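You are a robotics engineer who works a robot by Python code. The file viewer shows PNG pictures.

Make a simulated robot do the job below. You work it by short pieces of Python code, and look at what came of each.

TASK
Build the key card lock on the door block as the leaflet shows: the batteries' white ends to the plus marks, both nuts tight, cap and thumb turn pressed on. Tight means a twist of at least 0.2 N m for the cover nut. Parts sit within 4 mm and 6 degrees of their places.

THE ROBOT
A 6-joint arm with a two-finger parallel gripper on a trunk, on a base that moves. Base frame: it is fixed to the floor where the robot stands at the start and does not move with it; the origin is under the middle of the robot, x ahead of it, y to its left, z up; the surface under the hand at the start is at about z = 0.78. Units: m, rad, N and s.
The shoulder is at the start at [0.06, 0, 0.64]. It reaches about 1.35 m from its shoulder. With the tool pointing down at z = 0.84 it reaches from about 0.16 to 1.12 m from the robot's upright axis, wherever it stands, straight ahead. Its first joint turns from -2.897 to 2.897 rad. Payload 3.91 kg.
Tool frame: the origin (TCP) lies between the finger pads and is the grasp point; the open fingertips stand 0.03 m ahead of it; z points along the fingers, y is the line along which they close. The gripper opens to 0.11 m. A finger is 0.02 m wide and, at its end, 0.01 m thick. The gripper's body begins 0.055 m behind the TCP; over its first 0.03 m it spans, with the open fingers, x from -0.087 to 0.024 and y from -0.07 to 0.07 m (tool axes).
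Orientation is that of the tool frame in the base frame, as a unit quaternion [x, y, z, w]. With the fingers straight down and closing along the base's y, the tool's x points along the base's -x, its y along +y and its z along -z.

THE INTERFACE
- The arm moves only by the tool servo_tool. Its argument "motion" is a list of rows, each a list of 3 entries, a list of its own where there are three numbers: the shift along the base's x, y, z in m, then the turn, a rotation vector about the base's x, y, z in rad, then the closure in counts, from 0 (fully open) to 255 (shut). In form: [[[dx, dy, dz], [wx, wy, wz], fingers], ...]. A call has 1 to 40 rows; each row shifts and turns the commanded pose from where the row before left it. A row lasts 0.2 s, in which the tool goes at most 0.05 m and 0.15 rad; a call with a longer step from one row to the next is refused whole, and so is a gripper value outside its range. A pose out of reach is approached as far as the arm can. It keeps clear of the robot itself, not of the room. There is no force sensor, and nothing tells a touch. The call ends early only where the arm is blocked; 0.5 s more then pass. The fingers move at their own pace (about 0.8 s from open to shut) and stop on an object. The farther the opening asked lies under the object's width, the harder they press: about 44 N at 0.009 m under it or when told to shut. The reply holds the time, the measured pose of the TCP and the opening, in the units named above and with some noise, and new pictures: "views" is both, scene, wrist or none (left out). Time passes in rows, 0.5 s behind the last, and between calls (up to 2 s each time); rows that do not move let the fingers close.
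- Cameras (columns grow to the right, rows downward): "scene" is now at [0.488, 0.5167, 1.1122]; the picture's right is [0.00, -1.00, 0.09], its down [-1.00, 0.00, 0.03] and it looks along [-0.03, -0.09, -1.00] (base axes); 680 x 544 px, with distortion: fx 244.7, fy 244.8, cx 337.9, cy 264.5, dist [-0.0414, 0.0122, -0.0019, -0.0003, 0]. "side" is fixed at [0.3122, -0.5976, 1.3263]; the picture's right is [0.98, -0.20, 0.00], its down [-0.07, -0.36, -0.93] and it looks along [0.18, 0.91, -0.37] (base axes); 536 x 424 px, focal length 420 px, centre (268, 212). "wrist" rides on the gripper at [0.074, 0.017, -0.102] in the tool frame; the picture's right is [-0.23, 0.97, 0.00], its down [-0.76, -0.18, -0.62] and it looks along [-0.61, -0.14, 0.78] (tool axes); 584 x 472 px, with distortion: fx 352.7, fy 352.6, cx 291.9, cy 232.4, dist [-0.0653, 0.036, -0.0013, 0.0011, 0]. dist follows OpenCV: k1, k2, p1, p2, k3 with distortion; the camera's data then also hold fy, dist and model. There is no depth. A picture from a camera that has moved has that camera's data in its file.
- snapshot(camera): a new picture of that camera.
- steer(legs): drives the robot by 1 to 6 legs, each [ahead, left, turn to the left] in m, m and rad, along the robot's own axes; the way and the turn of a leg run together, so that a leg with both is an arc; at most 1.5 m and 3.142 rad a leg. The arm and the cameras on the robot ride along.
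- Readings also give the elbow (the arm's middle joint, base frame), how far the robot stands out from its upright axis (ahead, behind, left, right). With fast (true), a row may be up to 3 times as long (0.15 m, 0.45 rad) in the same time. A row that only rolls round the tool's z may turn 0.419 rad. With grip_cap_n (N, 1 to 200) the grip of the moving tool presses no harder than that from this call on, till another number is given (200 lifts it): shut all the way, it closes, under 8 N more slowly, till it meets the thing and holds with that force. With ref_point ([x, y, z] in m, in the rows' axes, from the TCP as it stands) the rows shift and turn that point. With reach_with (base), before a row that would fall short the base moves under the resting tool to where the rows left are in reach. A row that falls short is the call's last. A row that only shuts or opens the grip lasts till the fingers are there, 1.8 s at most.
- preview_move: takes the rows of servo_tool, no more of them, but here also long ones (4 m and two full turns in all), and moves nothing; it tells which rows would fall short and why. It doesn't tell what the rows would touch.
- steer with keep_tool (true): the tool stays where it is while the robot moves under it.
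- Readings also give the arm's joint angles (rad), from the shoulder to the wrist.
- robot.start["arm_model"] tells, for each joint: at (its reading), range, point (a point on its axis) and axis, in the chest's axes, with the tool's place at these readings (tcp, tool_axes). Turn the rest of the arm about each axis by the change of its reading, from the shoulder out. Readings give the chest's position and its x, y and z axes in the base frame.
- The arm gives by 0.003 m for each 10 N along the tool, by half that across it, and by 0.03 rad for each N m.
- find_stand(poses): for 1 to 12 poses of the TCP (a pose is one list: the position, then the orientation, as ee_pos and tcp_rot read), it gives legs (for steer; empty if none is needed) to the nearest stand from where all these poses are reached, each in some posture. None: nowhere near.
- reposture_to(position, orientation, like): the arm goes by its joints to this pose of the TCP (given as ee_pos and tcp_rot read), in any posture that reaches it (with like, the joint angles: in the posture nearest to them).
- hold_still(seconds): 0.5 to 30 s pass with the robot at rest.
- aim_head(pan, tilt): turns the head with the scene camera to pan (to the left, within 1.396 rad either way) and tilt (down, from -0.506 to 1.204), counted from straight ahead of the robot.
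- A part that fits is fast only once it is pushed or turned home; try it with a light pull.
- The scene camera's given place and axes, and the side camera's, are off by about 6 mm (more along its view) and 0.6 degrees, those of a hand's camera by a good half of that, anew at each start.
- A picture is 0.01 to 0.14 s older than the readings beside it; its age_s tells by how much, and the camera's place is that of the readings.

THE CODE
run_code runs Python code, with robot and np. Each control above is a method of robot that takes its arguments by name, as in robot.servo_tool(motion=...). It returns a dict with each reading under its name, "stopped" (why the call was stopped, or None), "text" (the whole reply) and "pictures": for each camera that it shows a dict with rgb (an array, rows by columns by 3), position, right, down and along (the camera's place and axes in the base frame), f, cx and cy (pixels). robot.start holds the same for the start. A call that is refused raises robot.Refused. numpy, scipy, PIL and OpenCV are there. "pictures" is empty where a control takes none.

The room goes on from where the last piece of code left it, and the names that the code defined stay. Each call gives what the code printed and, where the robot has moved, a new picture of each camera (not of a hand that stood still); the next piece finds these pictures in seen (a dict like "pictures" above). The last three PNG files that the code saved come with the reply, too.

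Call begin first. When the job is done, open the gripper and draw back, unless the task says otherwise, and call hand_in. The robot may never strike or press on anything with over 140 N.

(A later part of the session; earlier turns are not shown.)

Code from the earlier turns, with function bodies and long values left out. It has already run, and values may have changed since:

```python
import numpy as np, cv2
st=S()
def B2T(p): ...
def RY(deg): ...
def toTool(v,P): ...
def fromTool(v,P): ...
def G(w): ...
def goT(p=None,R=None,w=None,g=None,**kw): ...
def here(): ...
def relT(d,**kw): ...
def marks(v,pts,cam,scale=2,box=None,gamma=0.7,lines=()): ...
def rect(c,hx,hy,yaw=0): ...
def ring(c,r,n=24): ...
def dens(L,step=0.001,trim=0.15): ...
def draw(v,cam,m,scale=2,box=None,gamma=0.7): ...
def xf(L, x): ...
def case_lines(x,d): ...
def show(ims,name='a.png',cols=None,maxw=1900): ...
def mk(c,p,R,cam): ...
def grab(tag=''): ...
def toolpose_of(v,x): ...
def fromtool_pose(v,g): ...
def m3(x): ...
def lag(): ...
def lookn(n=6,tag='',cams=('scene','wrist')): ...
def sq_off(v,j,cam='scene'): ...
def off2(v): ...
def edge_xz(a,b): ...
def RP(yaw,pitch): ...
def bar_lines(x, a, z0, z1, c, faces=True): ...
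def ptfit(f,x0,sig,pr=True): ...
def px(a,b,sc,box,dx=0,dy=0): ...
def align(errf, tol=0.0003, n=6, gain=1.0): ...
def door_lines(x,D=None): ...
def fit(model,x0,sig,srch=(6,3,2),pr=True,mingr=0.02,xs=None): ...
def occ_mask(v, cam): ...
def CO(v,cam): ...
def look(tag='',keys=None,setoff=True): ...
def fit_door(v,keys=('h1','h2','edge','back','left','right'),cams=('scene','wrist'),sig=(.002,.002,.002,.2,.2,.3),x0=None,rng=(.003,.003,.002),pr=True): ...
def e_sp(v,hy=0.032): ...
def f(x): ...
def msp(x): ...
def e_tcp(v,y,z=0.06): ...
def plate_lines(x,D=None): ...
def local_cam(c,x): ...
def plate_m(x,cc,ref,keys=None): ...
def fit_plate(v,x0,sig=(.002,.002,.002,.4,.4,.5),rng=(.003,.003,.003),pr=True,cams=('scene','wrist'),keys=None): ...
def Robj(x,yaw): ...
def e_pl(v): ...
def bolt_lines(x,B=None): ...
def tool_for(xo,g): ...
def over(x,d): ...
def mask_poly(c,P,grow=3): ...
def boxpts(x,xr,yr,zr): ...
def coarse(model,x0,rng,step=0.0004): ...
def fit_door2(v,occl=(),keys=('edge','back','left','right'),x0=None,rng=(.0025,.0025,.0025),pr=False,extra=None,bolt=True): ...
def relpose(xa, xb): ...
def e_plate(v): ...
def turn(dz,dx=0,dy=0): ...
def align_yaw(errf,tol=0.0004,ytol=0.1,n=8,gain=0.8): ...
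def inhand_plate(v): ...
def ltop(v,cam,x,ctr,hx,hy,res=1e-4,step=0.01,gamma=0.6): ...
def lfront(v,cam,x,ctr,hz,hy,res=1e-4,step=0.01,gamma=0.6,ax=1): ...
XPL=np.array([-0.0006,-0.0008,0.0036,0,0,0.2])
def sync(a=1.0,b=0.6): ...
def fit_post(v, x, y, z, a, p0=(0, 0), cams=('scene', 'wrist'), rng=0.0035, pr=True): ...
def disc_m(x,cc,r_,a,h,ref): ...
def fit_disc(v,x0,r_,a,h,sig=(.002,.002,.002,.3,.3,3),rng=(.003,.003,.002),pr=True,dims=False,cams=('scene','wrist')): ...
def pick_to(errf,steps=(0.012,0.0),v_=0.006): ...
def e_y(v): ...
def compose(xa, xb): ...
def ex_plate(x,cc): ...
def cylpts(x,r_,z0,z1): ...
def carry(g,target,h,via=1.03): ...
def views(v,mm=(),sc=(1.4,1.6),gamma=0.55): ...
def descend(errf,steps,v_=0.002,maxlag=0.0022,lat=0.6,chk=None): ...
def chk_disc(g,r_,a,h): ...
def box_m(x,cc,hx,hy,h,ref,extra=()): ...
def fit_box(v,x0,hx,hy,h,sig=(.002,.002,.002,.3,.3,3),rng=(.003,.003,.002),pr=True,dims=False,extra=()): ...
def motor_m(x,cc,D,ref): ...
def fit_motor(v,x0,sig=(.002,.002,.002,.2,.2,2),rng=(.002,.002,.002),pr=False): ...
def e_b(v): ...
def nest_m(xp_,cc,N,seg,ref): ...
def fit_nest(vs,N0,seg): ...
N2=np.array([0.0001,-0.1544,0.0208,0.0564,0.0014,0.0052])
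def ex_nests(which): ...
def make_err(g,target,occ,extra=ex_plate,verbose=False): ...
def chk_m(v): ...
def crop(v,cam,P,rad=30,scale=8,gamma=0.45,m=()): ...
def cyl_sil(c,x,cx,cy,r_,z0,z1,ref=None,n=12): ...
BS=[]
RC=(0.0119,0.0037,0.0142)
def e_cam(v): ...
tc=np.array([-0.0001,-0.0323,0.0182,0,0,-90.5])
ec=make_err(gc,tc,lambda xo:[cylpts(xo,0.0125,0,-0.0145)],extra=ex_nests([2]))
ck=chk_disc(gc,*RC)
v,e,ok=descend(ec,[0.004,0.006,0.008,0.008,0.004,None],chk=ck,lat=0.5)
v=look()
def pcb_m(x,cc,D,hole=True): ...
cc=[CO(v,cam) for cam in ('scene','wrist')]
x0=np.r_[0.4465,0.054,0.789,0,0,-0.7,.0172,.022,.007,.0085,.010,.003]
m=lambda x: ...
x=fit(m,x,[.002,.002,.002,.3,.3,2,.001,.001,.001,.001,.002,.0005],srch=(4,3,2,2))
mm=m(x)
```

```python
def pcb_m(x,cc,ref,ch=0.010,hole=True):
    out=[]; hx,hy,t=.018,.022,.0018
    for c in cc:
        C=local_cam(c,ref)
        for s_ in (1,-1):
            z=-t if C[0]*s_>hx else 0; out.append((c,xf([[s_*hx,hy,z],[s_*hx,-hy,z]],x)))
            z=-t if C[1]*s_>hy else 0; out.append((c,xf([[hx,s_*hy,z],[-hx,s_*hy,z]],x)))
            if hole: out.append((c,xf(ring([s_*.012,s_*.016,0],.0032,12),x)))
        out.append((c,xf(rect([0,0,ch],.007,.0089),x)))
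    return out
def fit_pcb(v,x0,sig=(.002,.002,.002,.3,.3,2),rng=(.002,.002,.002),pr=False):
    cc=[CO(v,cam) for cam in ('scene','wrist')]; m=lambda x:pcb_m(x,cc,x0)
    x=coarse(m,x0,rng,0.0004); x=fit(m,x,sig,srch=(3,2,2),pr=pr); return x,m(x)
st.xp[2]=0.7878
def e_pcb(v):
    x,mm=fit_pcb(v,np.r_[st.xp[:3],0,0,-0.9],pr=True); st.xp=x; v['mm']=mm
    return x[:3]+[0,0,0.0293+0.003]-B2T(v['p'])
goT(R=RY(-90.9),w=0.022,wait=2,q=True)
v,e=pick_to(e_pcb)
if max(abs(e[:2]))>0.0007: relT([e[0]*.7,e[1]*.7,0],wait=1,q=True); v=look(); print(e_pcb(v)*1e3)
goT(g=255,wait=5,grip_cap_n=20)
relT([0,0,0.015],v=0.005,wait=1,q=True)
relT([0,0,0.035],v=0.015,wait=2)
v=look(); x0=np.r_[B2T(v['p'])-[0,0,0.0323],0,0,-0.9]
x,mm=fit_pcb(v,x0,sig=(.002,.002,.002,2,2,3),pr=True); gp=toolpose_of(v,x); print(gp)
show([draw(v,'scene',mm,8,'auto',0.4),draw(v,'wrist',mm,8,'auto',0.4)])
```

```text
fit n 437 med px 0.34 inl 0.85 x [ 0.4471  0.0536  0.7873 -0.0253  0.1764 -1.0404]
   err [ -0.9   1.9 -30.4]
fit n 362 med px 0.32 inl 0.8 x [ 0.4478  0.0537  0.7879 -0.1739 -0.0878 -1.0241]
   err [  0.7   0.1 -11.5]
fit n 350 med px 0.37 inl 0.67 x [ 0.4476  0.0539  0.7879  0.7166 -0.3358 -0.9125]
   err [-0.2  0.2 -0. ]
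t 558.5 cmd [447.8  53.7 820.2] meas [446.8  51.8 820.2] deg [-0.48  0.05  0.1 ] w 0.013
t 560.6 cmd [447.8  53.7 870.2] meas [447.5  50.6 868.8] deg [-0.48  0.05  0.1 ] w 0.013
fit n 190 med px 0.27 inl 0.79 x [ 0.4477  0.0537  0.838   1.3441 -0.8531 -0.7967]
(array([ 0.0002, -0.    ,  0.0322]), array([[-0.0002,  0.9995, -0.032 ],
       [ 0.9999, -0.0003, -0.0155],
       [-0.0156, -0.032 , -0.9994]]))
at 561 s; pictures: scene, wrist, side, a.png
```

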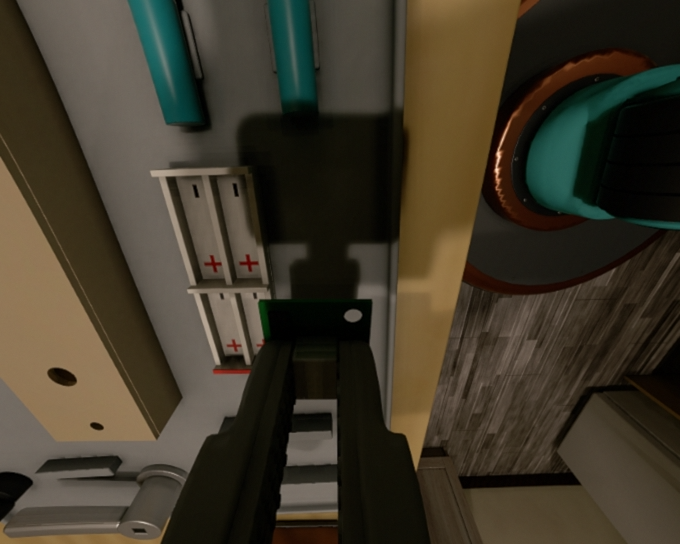

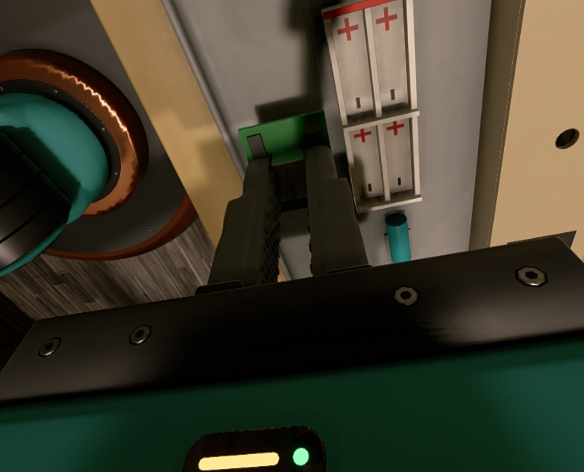

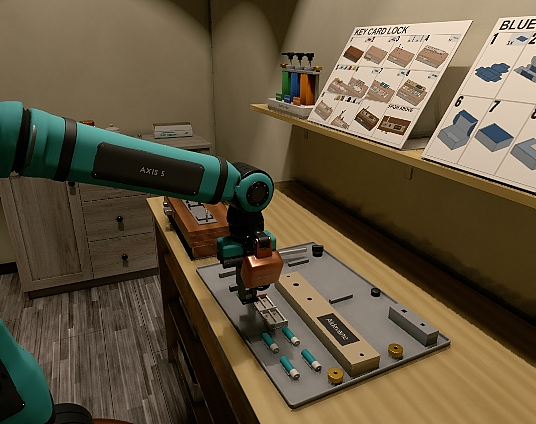

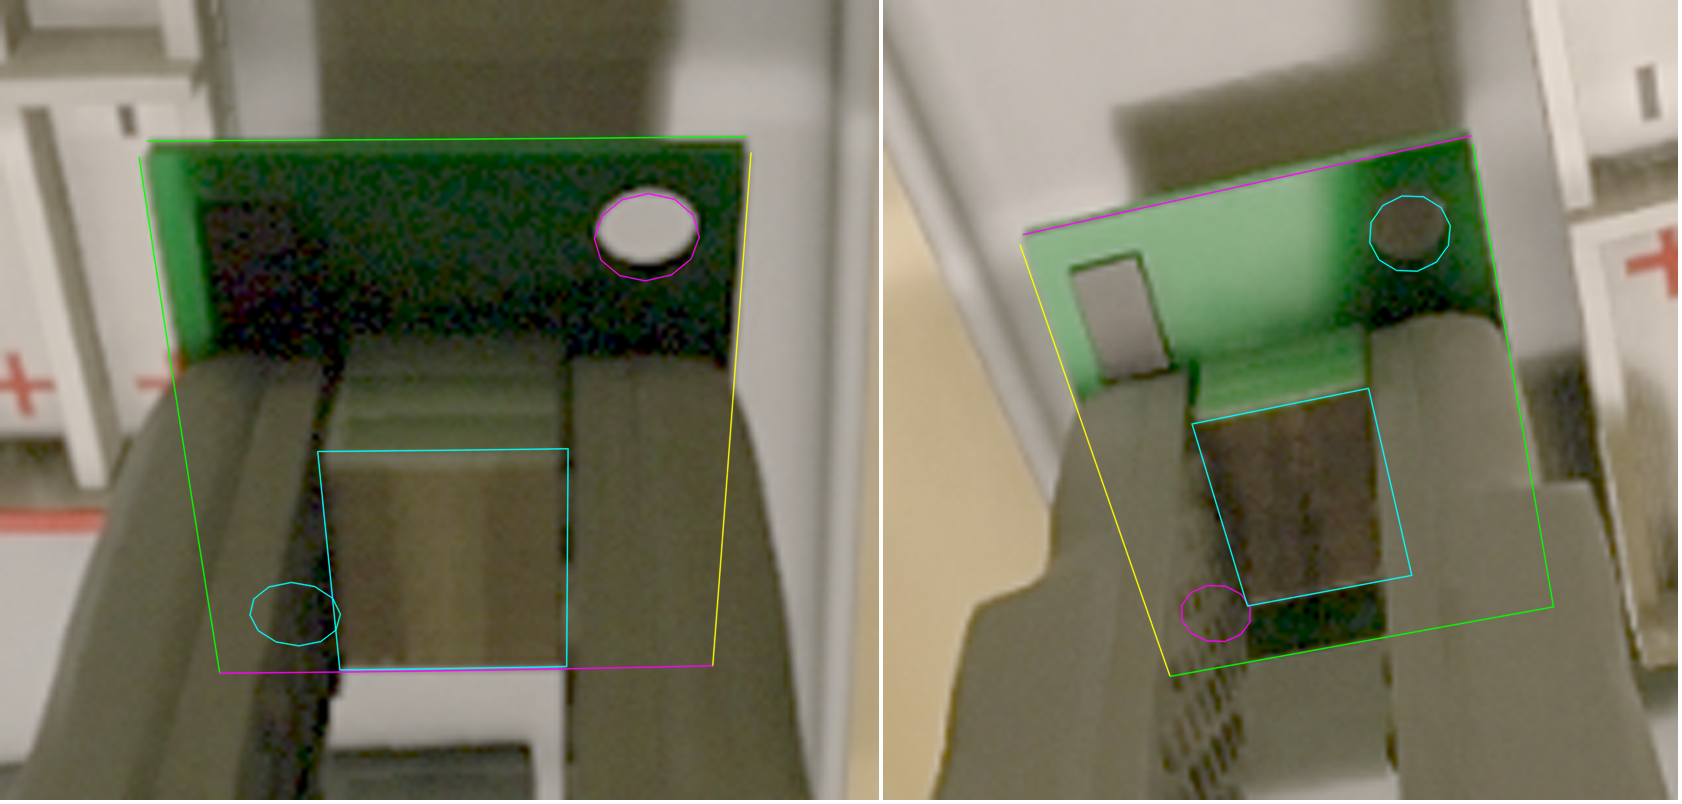

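```python
x,mm=fit_pcb(v,x0,sig=(.002,.002,.002,.3,.3,3),pr=True); gp=toolpose_of(v,x); print(gp)
tp=compose(XPL,np.array([0,-0.06895,0.0062,0,0,90]))
carry(gp,tp,0.030)
def ex_boss(x,cc):
    xp_=compose(x,XPL); ref=compose(st.xd,XPL)
    return [l for c in cc for q in BS for l in cyl_sil(c,xp_,q[0],q[1],q[2],0,q[3],ref=ref)]
exP=lambda x,cc: ex_nests([2])(x,cc)+ex_boss(x,cc)
ep=make_err(gp,tp,lambda xo:[boxpts(xo,(-.018,.018),(-.022,.022),(0,-.002))],extra=exP,verbose=True)
v,e,ok=align(ep,tol=0.0008,gain=0.7)
x,m2=fit_pcb(v,fromtool_pose(v,gp),sig=(.002,.002,.002,.3,.3,3),pr=True); print(np.round(relpose(x,v['xo'])*[1e3,1e3,1e3,1,1,1],2))
views(v,m2)
```

```text
fit n 189 med px 0.32 inl 0.76 x [ 0.4478  0.0536  0.838   1.0503 -0.1799 -0.697 ]
(array([0.0002, 0.    , 0.0322]), array([[ 0.0018,  0.9996, -0.0268],
       [ 1.    , -0.0019, -0.0038],
       [-0.0039, -0.0268, -0.9996]]))
t 570.0 cmd [458.7 546.4 938.2] meas [457.3 544.6 939.4] deg [-0.17 -0.04 -0.14] w 0.013
Traceback (most recent call last):
  File "code79", line 5, in f
    xp_=compose(x,XPL); ref=compose(xd,XPL); out=ex_plate(x,cc)
                                                 ~~~~~~~~^^^^^^
  File "code73", line 4, in ex_plate
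    def ex_plate(x,cc): return plate_m(compose(x,XPL),cc,compose(xd,XPL),keys=('far','near','left','right'))
                               ~~~~~~~^^^^^^^^^^^^^^^^^^^^^^^^^^^^^^^^^^^^^^^^^^^^^^^^^^^^^^^^^^^^^^^^^^^^^^
  File "code59", line 7, in plate_m
    D=plate_lines(x); C=local_cam(c,ref); dn=rv(np.radians(x[3:6]))@[0,0,-PT]
  File "code58", line 4, in plate_lines
    w,l,r_,a,b,c_,y1,y2=PD if D is None else D
    ^^^^^^^^^^^^^^^^^^^
ValueError: not enough values to unpack (expected 8, got 6)
at 570 s; pictures: scene, wrist, side
```

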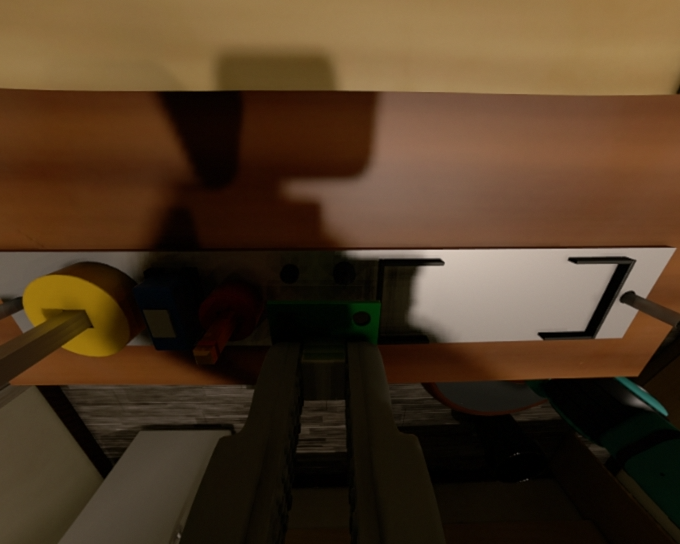

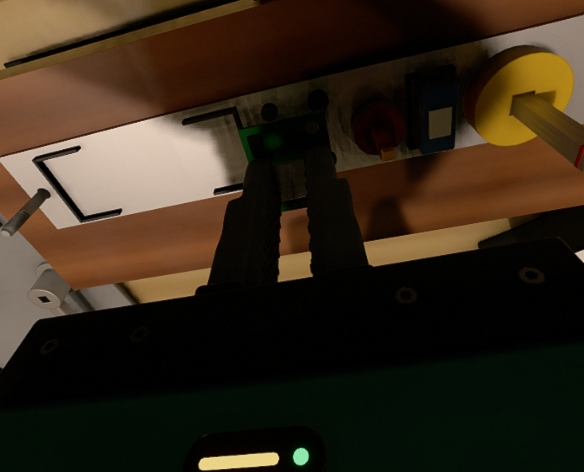

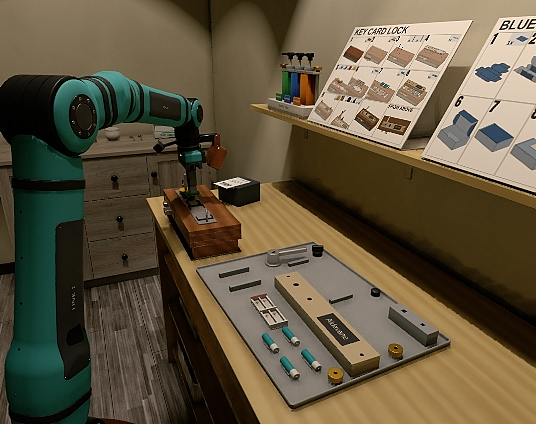

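```python
import linecache
PD=np.array([0.0261,0.0822,-0.2348,0.0036,0.00665,0.0057,0.072,-0.2245])
import re,types
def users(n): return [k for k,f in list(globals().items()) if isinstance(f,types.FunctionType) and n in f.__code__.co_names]
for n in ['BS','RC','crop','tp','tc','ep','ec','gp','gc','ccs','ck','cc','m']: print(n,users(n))
v,e,ok=align(ep,tol=0.0008,gain=0.7)
x,m2=fit_pcb(v,fromtool_pose(v,gp),sig=(.002,.002,.002,.3,.3,3),pr=True); print(np.round(relpose(x,v['xo'])*[1e3,1e3,1e3,1,1,1],2))
views(v,m2)
```

```text
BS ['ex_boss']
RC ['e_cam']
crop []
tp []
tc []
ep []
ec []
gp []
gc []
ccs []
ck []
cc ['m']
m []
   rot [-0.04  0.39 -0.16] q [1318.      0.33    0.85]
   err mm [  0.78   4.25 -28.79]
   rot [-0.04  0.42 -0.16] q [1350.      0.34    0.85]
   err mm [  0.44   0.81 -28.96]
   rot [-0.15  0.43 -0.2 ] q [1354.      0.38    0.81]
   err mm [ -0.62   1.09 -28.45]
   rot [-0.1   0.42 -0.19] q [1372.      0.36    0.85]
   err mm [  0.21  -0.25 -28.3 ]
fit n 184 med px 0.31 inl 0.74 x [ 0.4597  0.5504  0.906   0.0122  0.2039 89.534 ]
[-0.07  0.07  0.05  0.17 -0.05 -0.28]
at 574 s; pictures: scene, wrist, side, a.png
```

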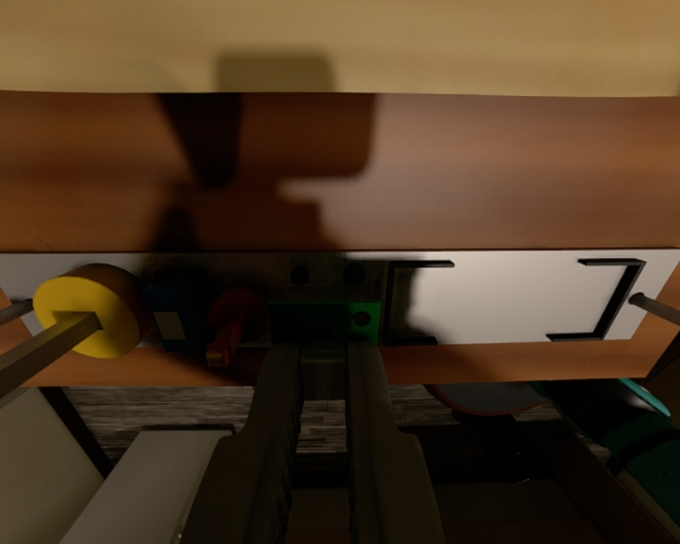

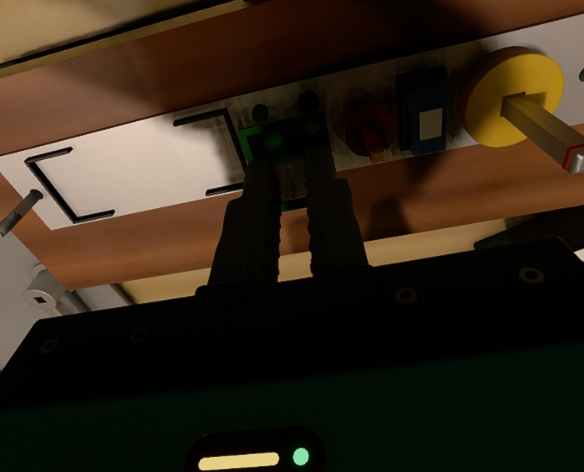

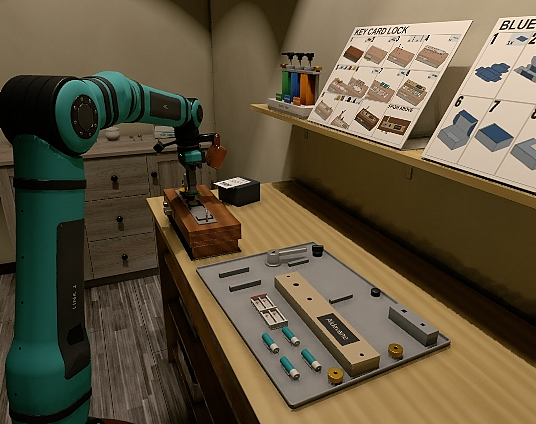

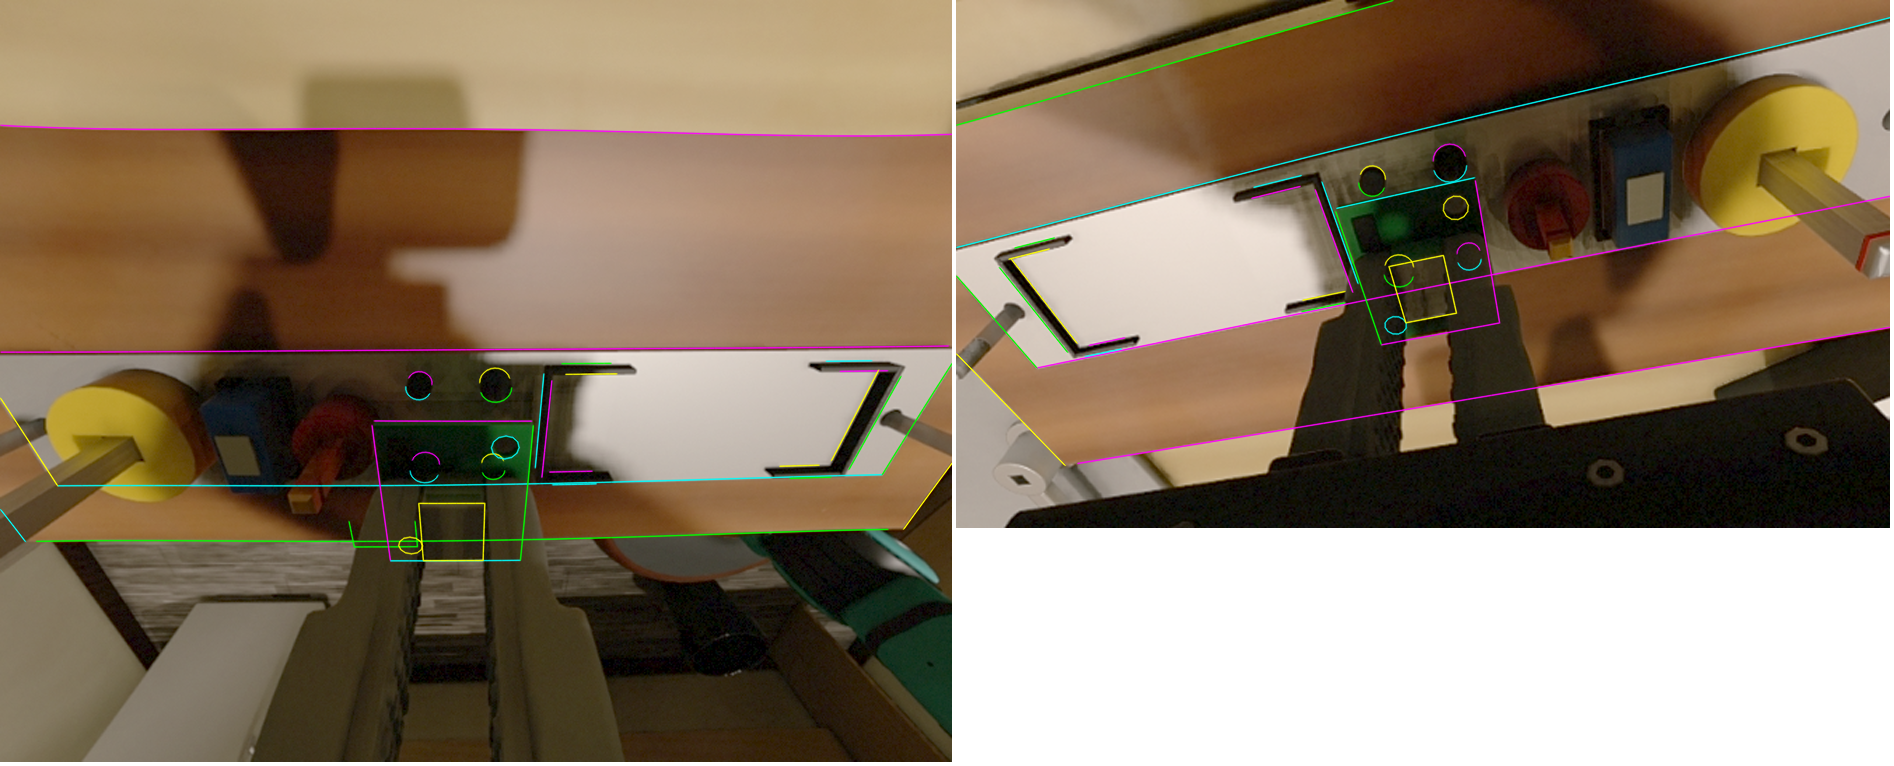

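```python
ep=make_err(gp,tp,lambda xo:[boxpts(xo,(-.018,.018),(-.022,.022),(0,-.002))],extra=exP)
v,e,ok=descend(ep,[0.010,0.008])
v,e,ok=align(ep,tol=0.00045,gain=0.6)
def chk_p(v):
    x0=fromtool_pose(v,gp); x,mm=fit_pcb(v,x0,sig=(.001,.001,.002,3,3,3),rng=(0,0,.002)); q=relpose(x,x0); v['mh']=mm
    print('   in hand',np.round(q[:3]*1e3,1),np.round(q[3:],1))
    return not(abs(q[2])>0.0012 or max(abs(q[3:5]))>3)
if ok: v,e,ok=descend(ep,[0.003,0.002,0.002,0.002,None],chk=chk_p,lat=0.4)
views(v,v.get('mh',[]))
```

```text
down 10.0: err mm [ -0.17  -0.08 -18.52] lag 0.2 w 0.013
   down 8.0: err mm [ -0.42  -1.1  -10.8 ] lag 0.4 w 0.013
   err mm [ -0.45  -1.09 -10.82]
   err mm [ -0.43  -1.1  -10.81]
   err mm [  0.48   0.17 -10.27]
   err mm [ -0.63   0.49 -10.77]
   err mm [ -0.66  -0.25 -10.26]
   err mm [  0.29   0.03 -10.7 ]
   down 3.0: err mm [ 0.22 -0.22 -7.05] lag -0.7 w 0.013
   in hand [-0.2  0.1  0.1] [ 0.1 -0.2  0. ]
   rot [-0.1   0.36 -0.21] q [1039.      0.43    0.72]
   down 2.0: err mm [ 0.1  0.1 -5.4] lag 0.0 w 0.013
   in hand [-0.2  0.2 -0.1] [0.1 1.  0.3]
   rot [-0.13  0.36 -0.2 ] q [998.     0.43   0.74]
   down 2.0: err mm [-0.02 -0.32 -3.42] lag 0.0 w 0.013
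   in hand [-0.1  0.   0.1] [ 0.4 -0.7 -0.4]
   down 2.0: err mm [-0.09  0.   -1.85] lag 0.4 w 0.013
   in hand [-0.1  0.1  0.1] [ 0.4 -0.1 -0.3]
   rot [-0.03  0.13 -0.23] q [957.     0.43   0.74]
   down 2.1: err mm [-0.07  0.19 -1.23] lag 1.7 w 0.013
   in hand [0.  0.2 0. ] [0.4 2.5 0.1]
at 588 s; pictures: scene, wrist, side, a.png
```

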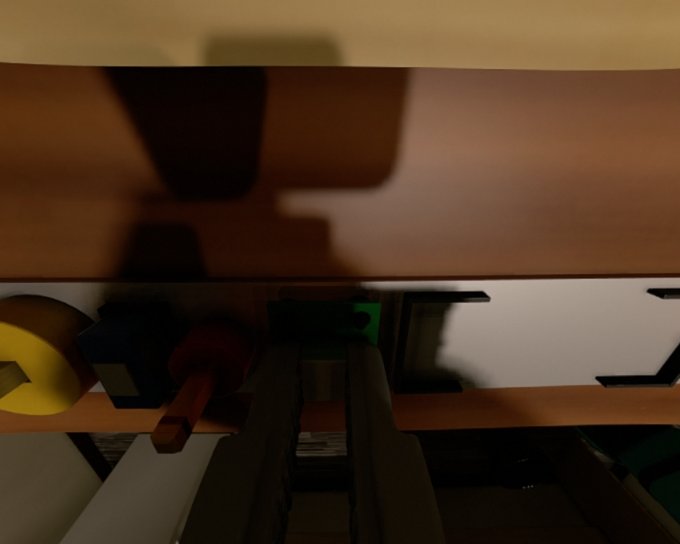

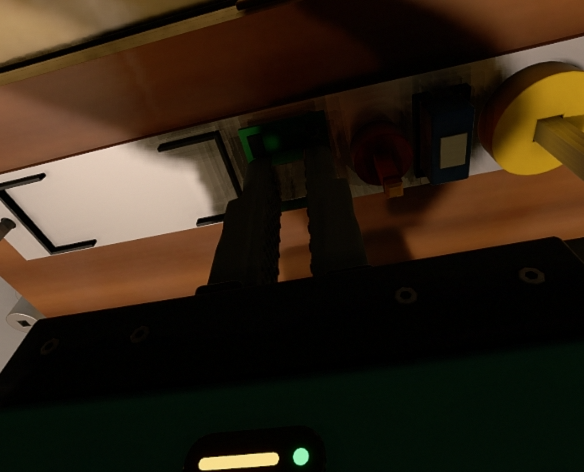

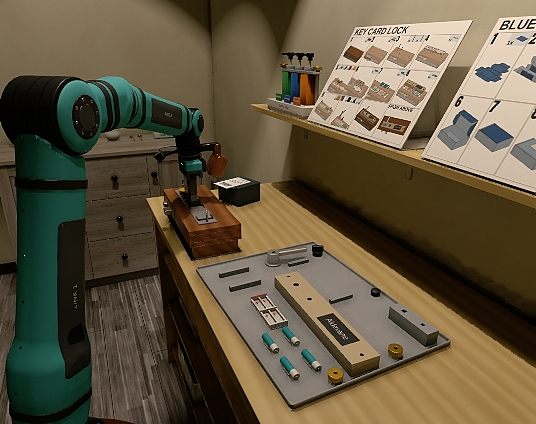

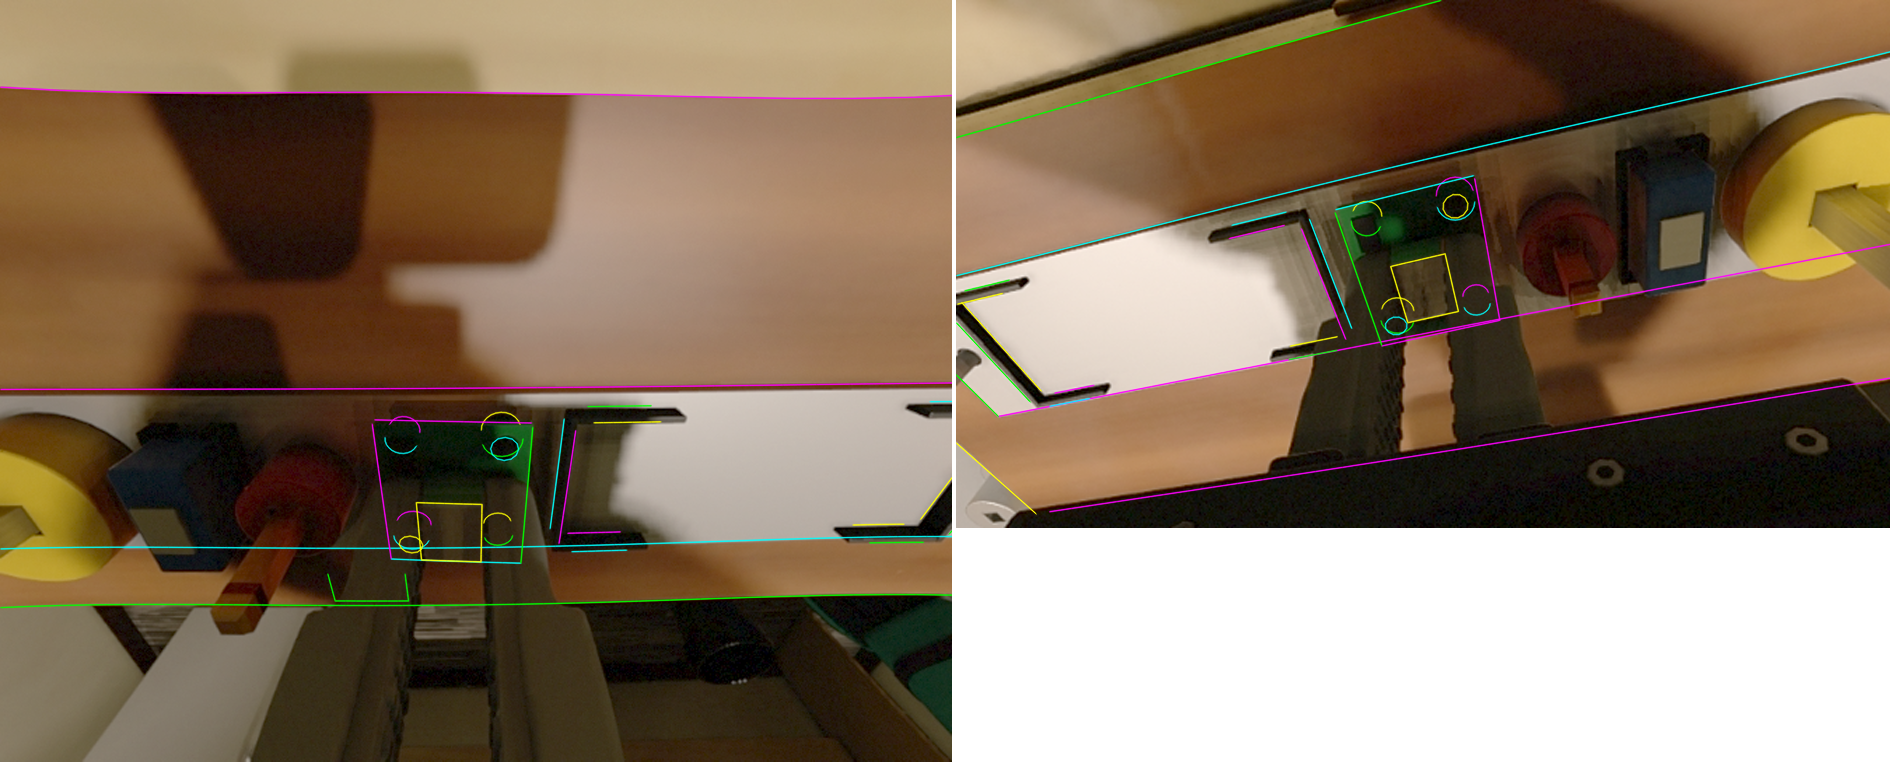

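```python
relT([0,0,0.001],v=0.001,wait=1,q=True)
goT(w=0.020,wait=3)
relT([0,0,0.035],v=0.007,wait=2)
v=look(); x,mm=fit_door2(v,[],extra=ex_nests([2]),x0=st.xd,rng=(.003,.003,.004)); v['xd']=x; v['mm']=mm
xx,m2=fit_pcb(v,compose(x,tp),sig=(.002,.002,.002,2,2,3),pr=True); print(np.round(relpose(xx,compose(x,XPL))*[1e3,1e3,1e3,1,1,1],2))
show([draw(v,'scene',m2,8,'auto',0.35),draw(v,'wrist',m2,8,'auto',0.35)])
```

```text
t 589.9 cmd [458.3 549.3 910. ] meas [459.6 546.9 911.1] deg [ 0.06 -0.06 -0.25] w 0.02
t 591.4 cmd [458.3 549.3 945. ] meas [459.3 548.2 946.1] deg [ 0.06 -0.06 -0.25] w 0.02
fit n 433 med px 0.24 inl 0.88 x [ 0.4584  0.5496  0.8776  0.2459 -0.4246 89.5211]
[  0.22 -69.49   6.6    0.1   -0.12  89.69]
at 592 s; pictures: scene, wrist, side, a.png
```

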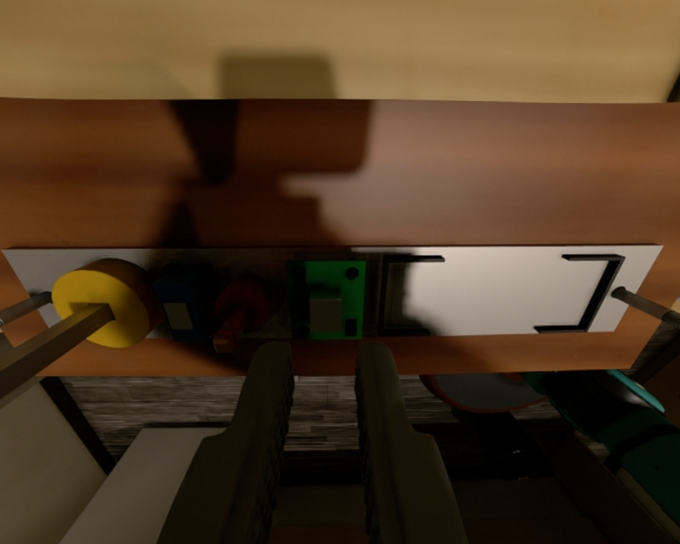

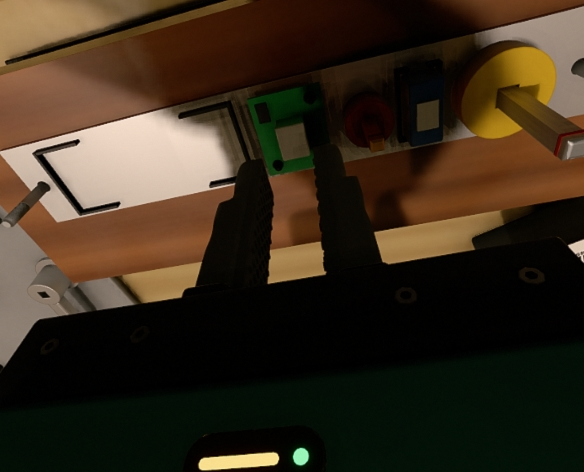

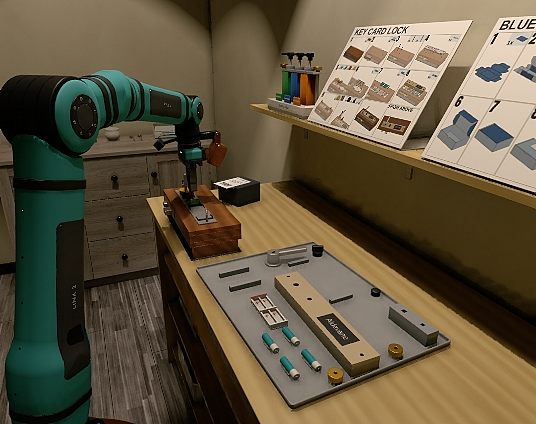

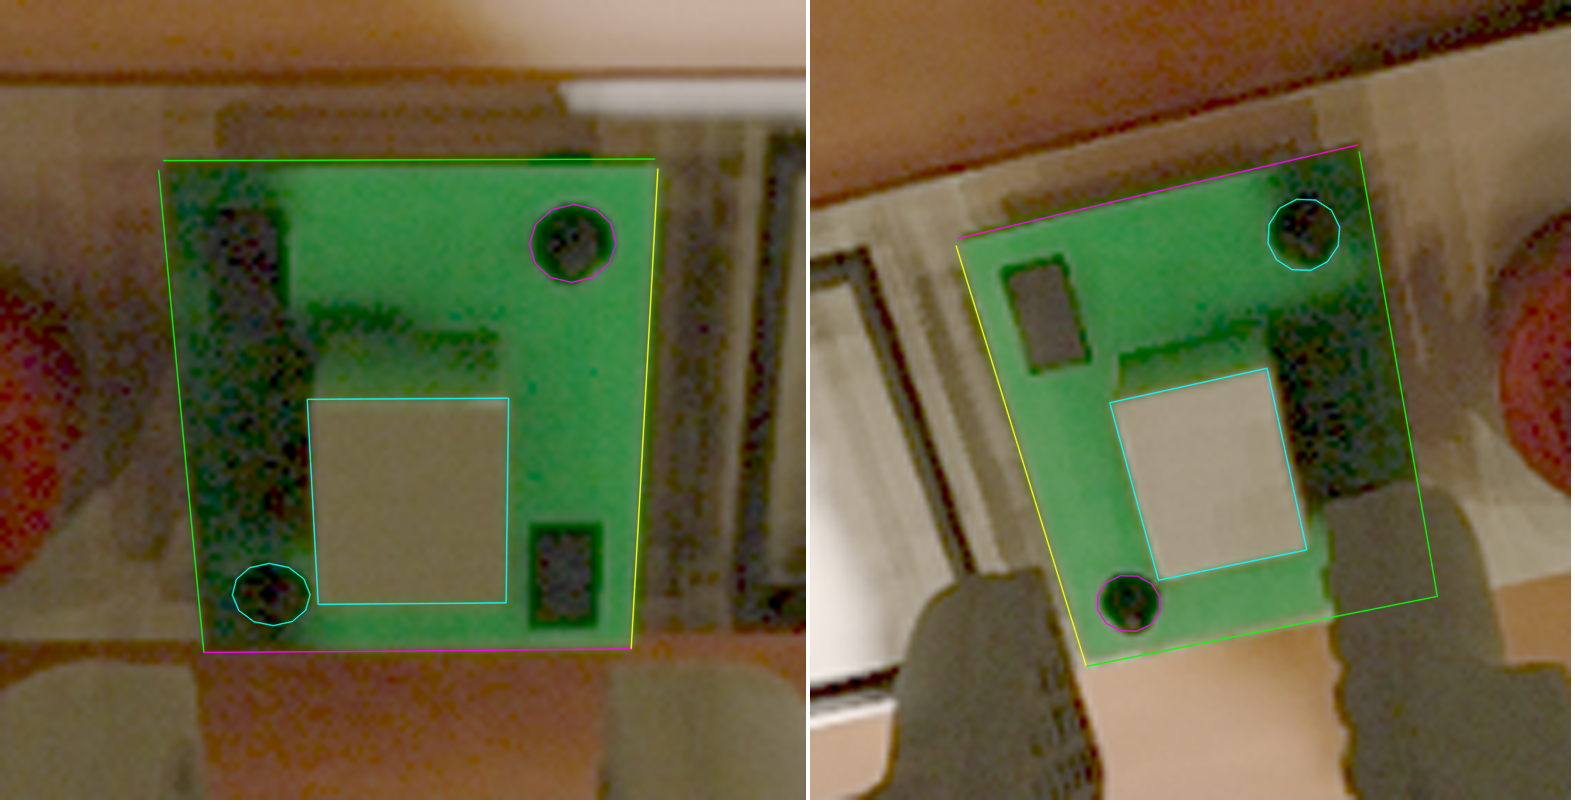

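```python
goT([0.4585,0.53,1.02],v=0.02,wait=0,q=True)
goT([0.493,0.20,1.0],RY(90),v=0.035,ws=0.12,wait=0,q=True,w=0.052)
goT([0.493,0.05,0.90],v=0.03,wait=1,q=True); sync()
goT([0.493,0.05,0.875],v=0.015,wait=2)
vH1=v=look()
print(N2)
x=np.array([0.493,0.05,0.80,0,0,0])
mm=[(CO(v,cam),xf(L,x)) for cam in ('scene','wrist') for L in (rect([0,0,0],.0195,.055),)]
show([draw(v,'scene',mm,8,'auto',0.5),draw(v,'wrist',mm,8,'auto',0.5)])
```

```text
t 599.9 cmd [493.  50. 875.] meas [493.9  49.4 874.1] deg [ 0.07  0.17 -0.03] w 0.0521
[ 0.0001 -0.1544  0.0208  0.0564  0.0014  0.0052]
at 600 s; pictures: scene, wrist, side, a.png
```

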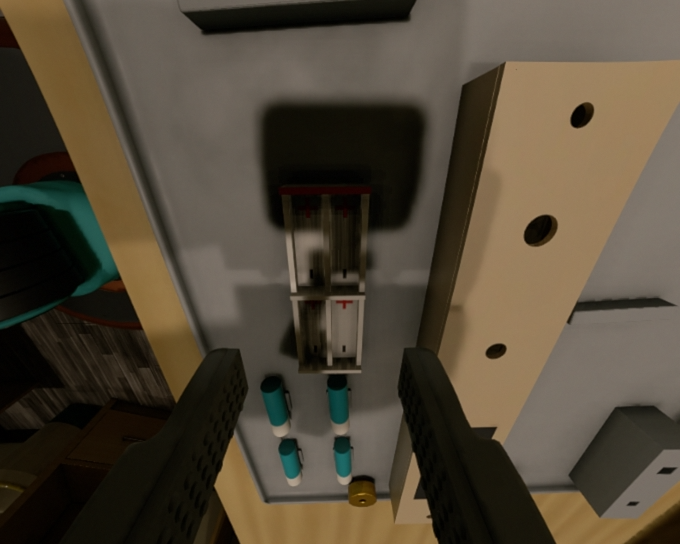

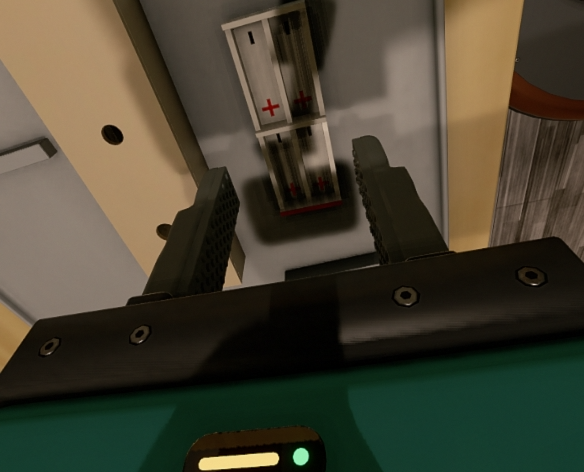

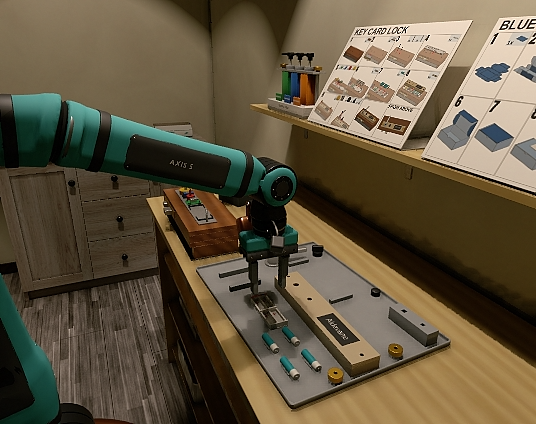

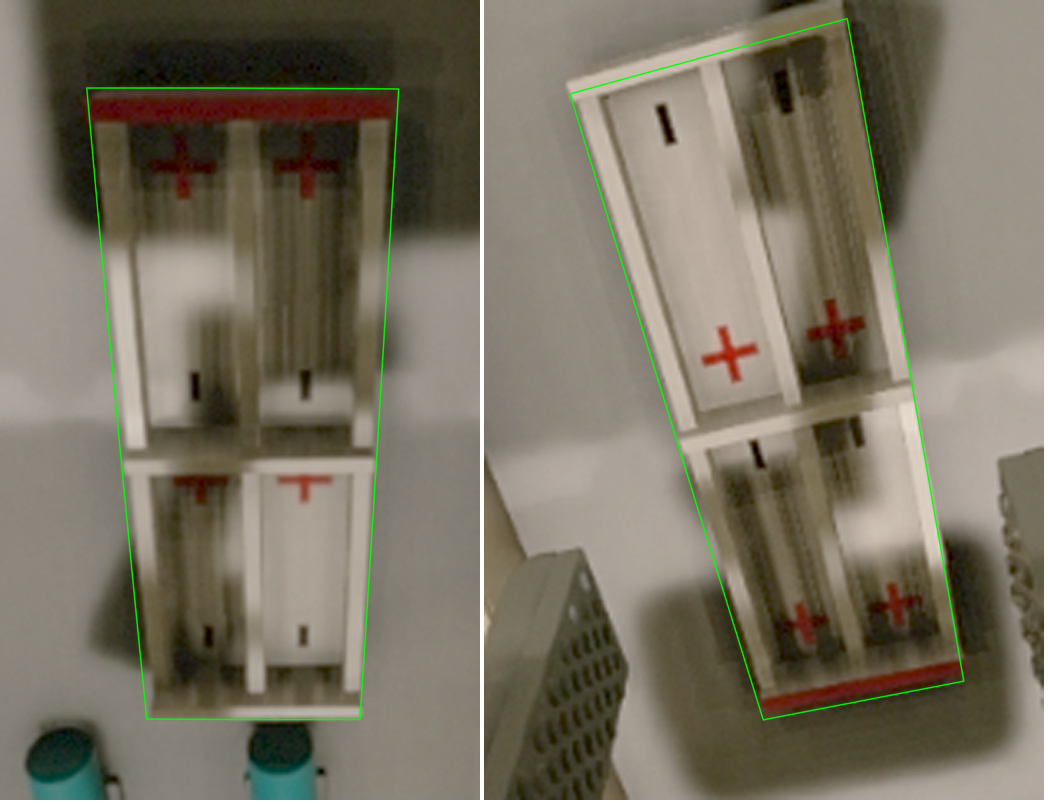

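```python
goT([0.445,0.05,0.855],v=0.015,wait=2,q=True); vH2=look()
goT([0.493,0.05,0.852],v=0.015,wait=2,q=True); vH3=look()
def hold_lines(D):
    hx,hy,tw,tm,d,ws,wm=D[:7]; Ls=[]
    Ls+=[rect([0,hy-tw/2,0],hx,tw/2),rect([0,-hy+tw/2,0],hx,tw/2),rect([0,0,0],hx,tm/2)]
    for xx in (hx,hx-ws,wm/2,-wm/2,-hx+ws,-hx):
        for s_ in (1,-1): Ls.append(np.array([[xx,s_*0.008,-d],[xx,s_*(hy-0.009),-d]]))
    return Ls
HD=np.array([0.0198,0.0555,0.003,0.003,0.007,0.003,0.003])
ccH=[[CO(vv,cam) for cam in ('scene','wrist')] for vv in (vH1,vH2,vH3)]
xs=[]
for cc in ccH:
    m=lambda x:[(c,xf(L,x)) for c in cc for L in hold_lines(HD)[:3]]
    x=coarse(m,np.array([0.493,0.05,0.802,0,0,0]),(.003,.004,.004),0.0005); x=fit(m,x,[.002,.002,.002,.3,.3,1],srch=(3,2,2)); xs.append(x)
m=lambda q:[(c,xf(L,q[6*k:6*k+6])) for k,cc in enumerate(ccH) for c in cc for L in hold_lines(q[18:])]
q=fit(m,np.r_[np.concatenate(xs),HD],[.002,.002,.002,.2,.2,1]*3+[.0005,.001,.001,.001,.002,.001,.001],srch=(4,3,2,2))
print(np.round(q[18:]*1e3,2))
mm=m(q); n=len(mm)//3
show([draw(vv,cam,mm[k*n:(k+1)*n],8,'auto',0.5) for k,vv in ((1,vH2),(2,vH3)) for cam in ('scene','wrist')])
```

```text
fit n 342 med px 0.27 inl 0.84 x [0.4928 0.0485 0.7985 0.444  0.0409 0.3751]
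fit n 260 med px 0.29 inl 0.75 x [ 0.493   0.0484  0.7984  0.3458 -0.2649  0.4535]
fit n 347 med px 0.31 inl 0.78 x [0.4938 0.0475 0.7996 0.4382 0.0745 0.5846]
fit n 2584 med px 0.19 inl 0.89 x [0.4929 0.0485 0.7986 0.4028 0.0525 0.5052 0.4911 0.0484 0.7981 0.38   0.1717 0.5785 0.4936 0.0476 0.7996 0.3267 0.1014 0.4739 0.0195 0.0553 0.0029 0.0025
 0.0044 0.0028 0.0027]
[19.52 55.3   2.92  2.54  4.42  2.83  2.75]
at 604 s; pictures: scene, wrist, side, a.png
```

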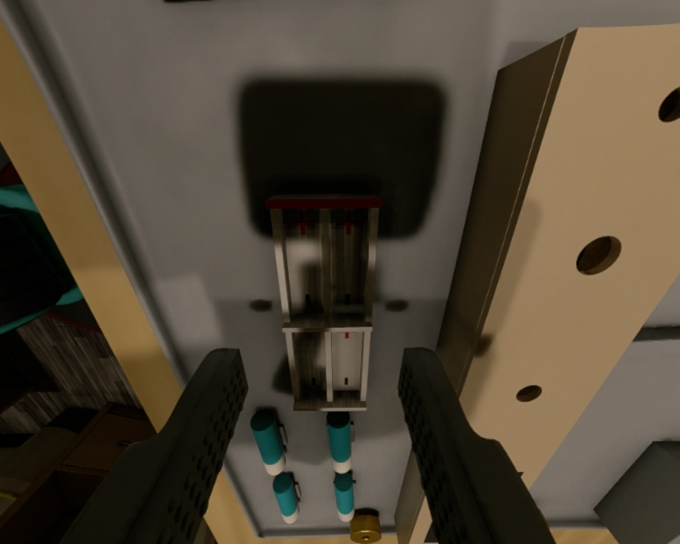

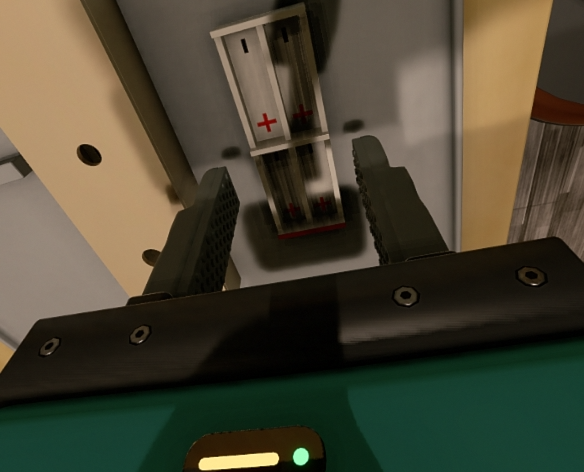

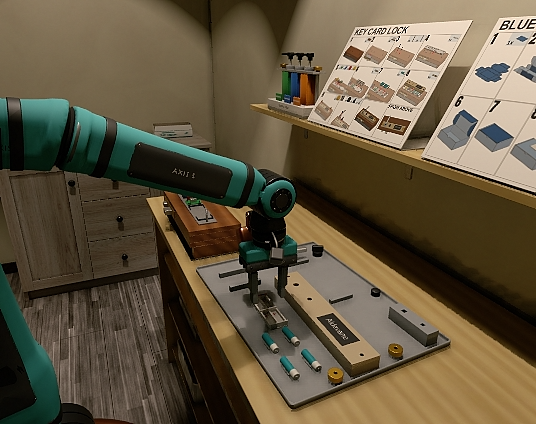

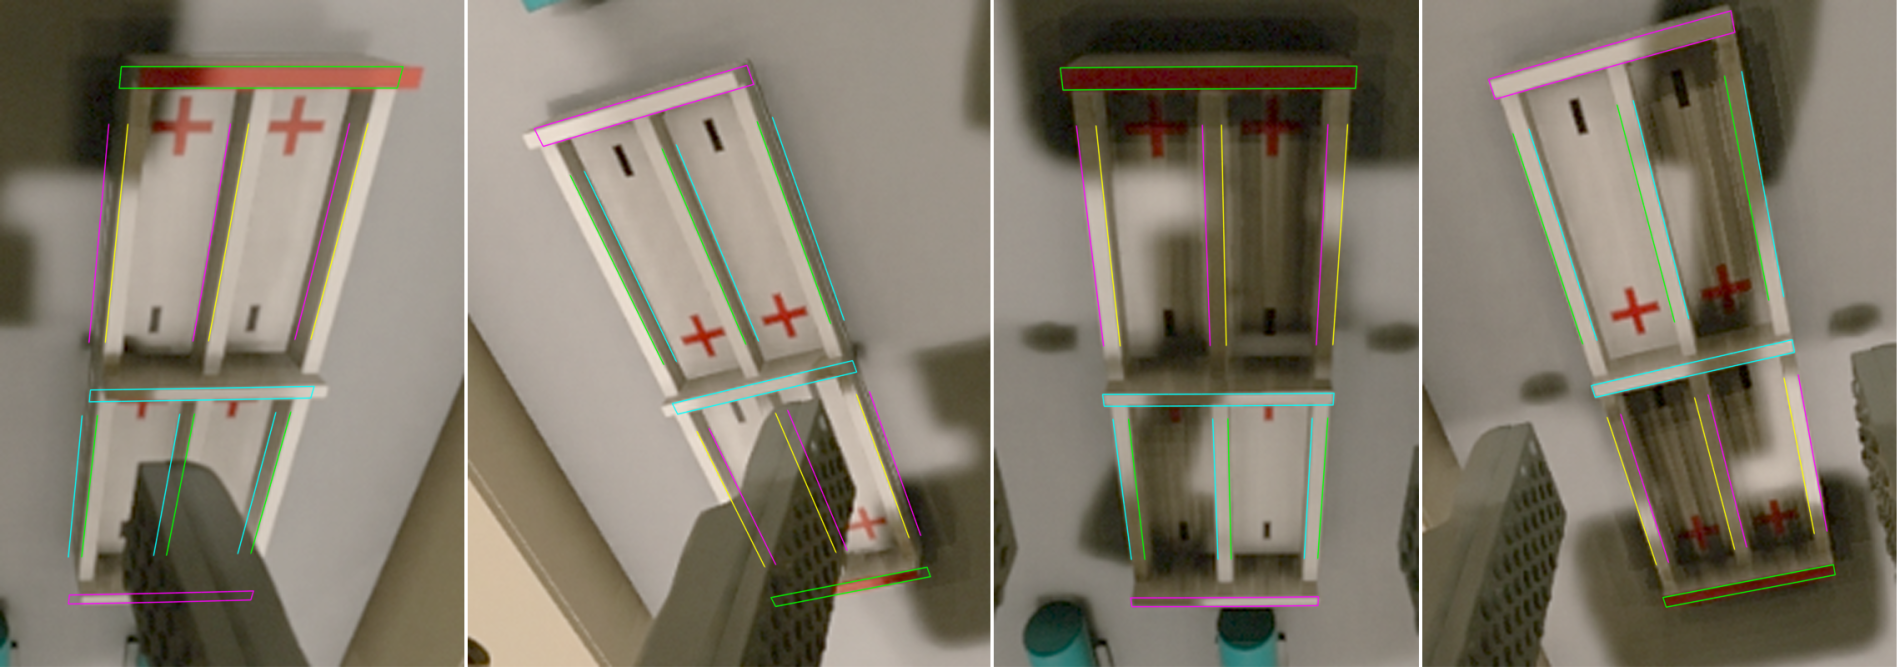

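```python
q[6]=0.4938
m=lambda q:[(c,xf(L,q[6*k:6*k+6])) for k,cc in enumerate(ccH) for c in cc for L in hold_lines(q[18:])]
q[22]=0.0055
q=fit(m,q,[.001,.001,.001,.2,.2,1]*3+[.0005,.001,.001,.001,.002,.001,.001],srch=(2,2,2))
print(np.round(q[18:]*1e3,2)); HD=q[18:].copy(); xH=[q[6*k:6*k+6].copy() for k in range(3)]
def plus(cx,cy,z,a=0.0042,b=0.0008):
    P=[(b,b),(a,b),(a,-b),(b,-b),(b,-a),(-b,-a),(-b,-b),(-a,-b),(-a,b),(-b,b),(-b,a),(b,a),(b,b)]
    return np.array([[cx+i,cy+j,z] for i,j in P])
m2=lambda p:[(c,xf(plus(s_*p[0],yy,p[3],p[4],p[5]),xH[k])) for k,cc in enumerate(ccH) for c in cc for s_ in (1,-1) for yy in (p[1],p[2])]
best=None
for z in (-.009,-.011):
  for y1 in (0.043,0.046):
    p=fit(m2,[.009,y1,y1-0.054,z,.0042,.0008],[.001,.002,.002,.002,.0005,.0002],srch=(4,3,2),pr=False); print(np.round(p*1e3,2),fit.q)
mm=m(q); n=len(mm)//3; mp=m2(p); n2=len(mp)//3
show([draw(vv,cam,mm[k*n:(k+1)*n]+mp[k*n2:(k+1)*n2],8,'auto',0.5) for k,vv in ((1,vH2),(2,vH3)) for cam in ('scene','wrist')])
```

```text
fit n 2579 med px 0.16 inl 0.92 x [0.4929 0.0485 0.7986 0.3806 0.0557 0.5033 0.4938 0.0484 0.7982 0.4354 0.1417 0.609  0.4936 0.0476 0.7996 0.2915 0.1256 0.4619 0.0195 0.0553 0.0029 0.0025
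 0.0043 0.0029 0.0028]
[19.54 55.29  2.9   2.54  4.28  2.89  2.79]
[  9.03  42.16  -9.5  -10.9    4.88   0.94] (822, np.float64(0.24792309633803866), np.float64(0.7579075425790754))
[  9.02  44.32  -7.97 -10.51   5.03   0.92] (838, np.float64(0.3996187078911238), np.float64(0.6670644391408115))
[  9.03  42.15  -9.49 -10.91   4.9    0.94] (825, np.float64(0.251491987005567), np.float64(0.7612121212121212))
[  9.04  44.99  -9.33 -11.39   4.95   1.  ] (840, np.float64(0.37584525286383474), np.float64(0.7011904761904761))
at 604 s; pictures: a.png
```

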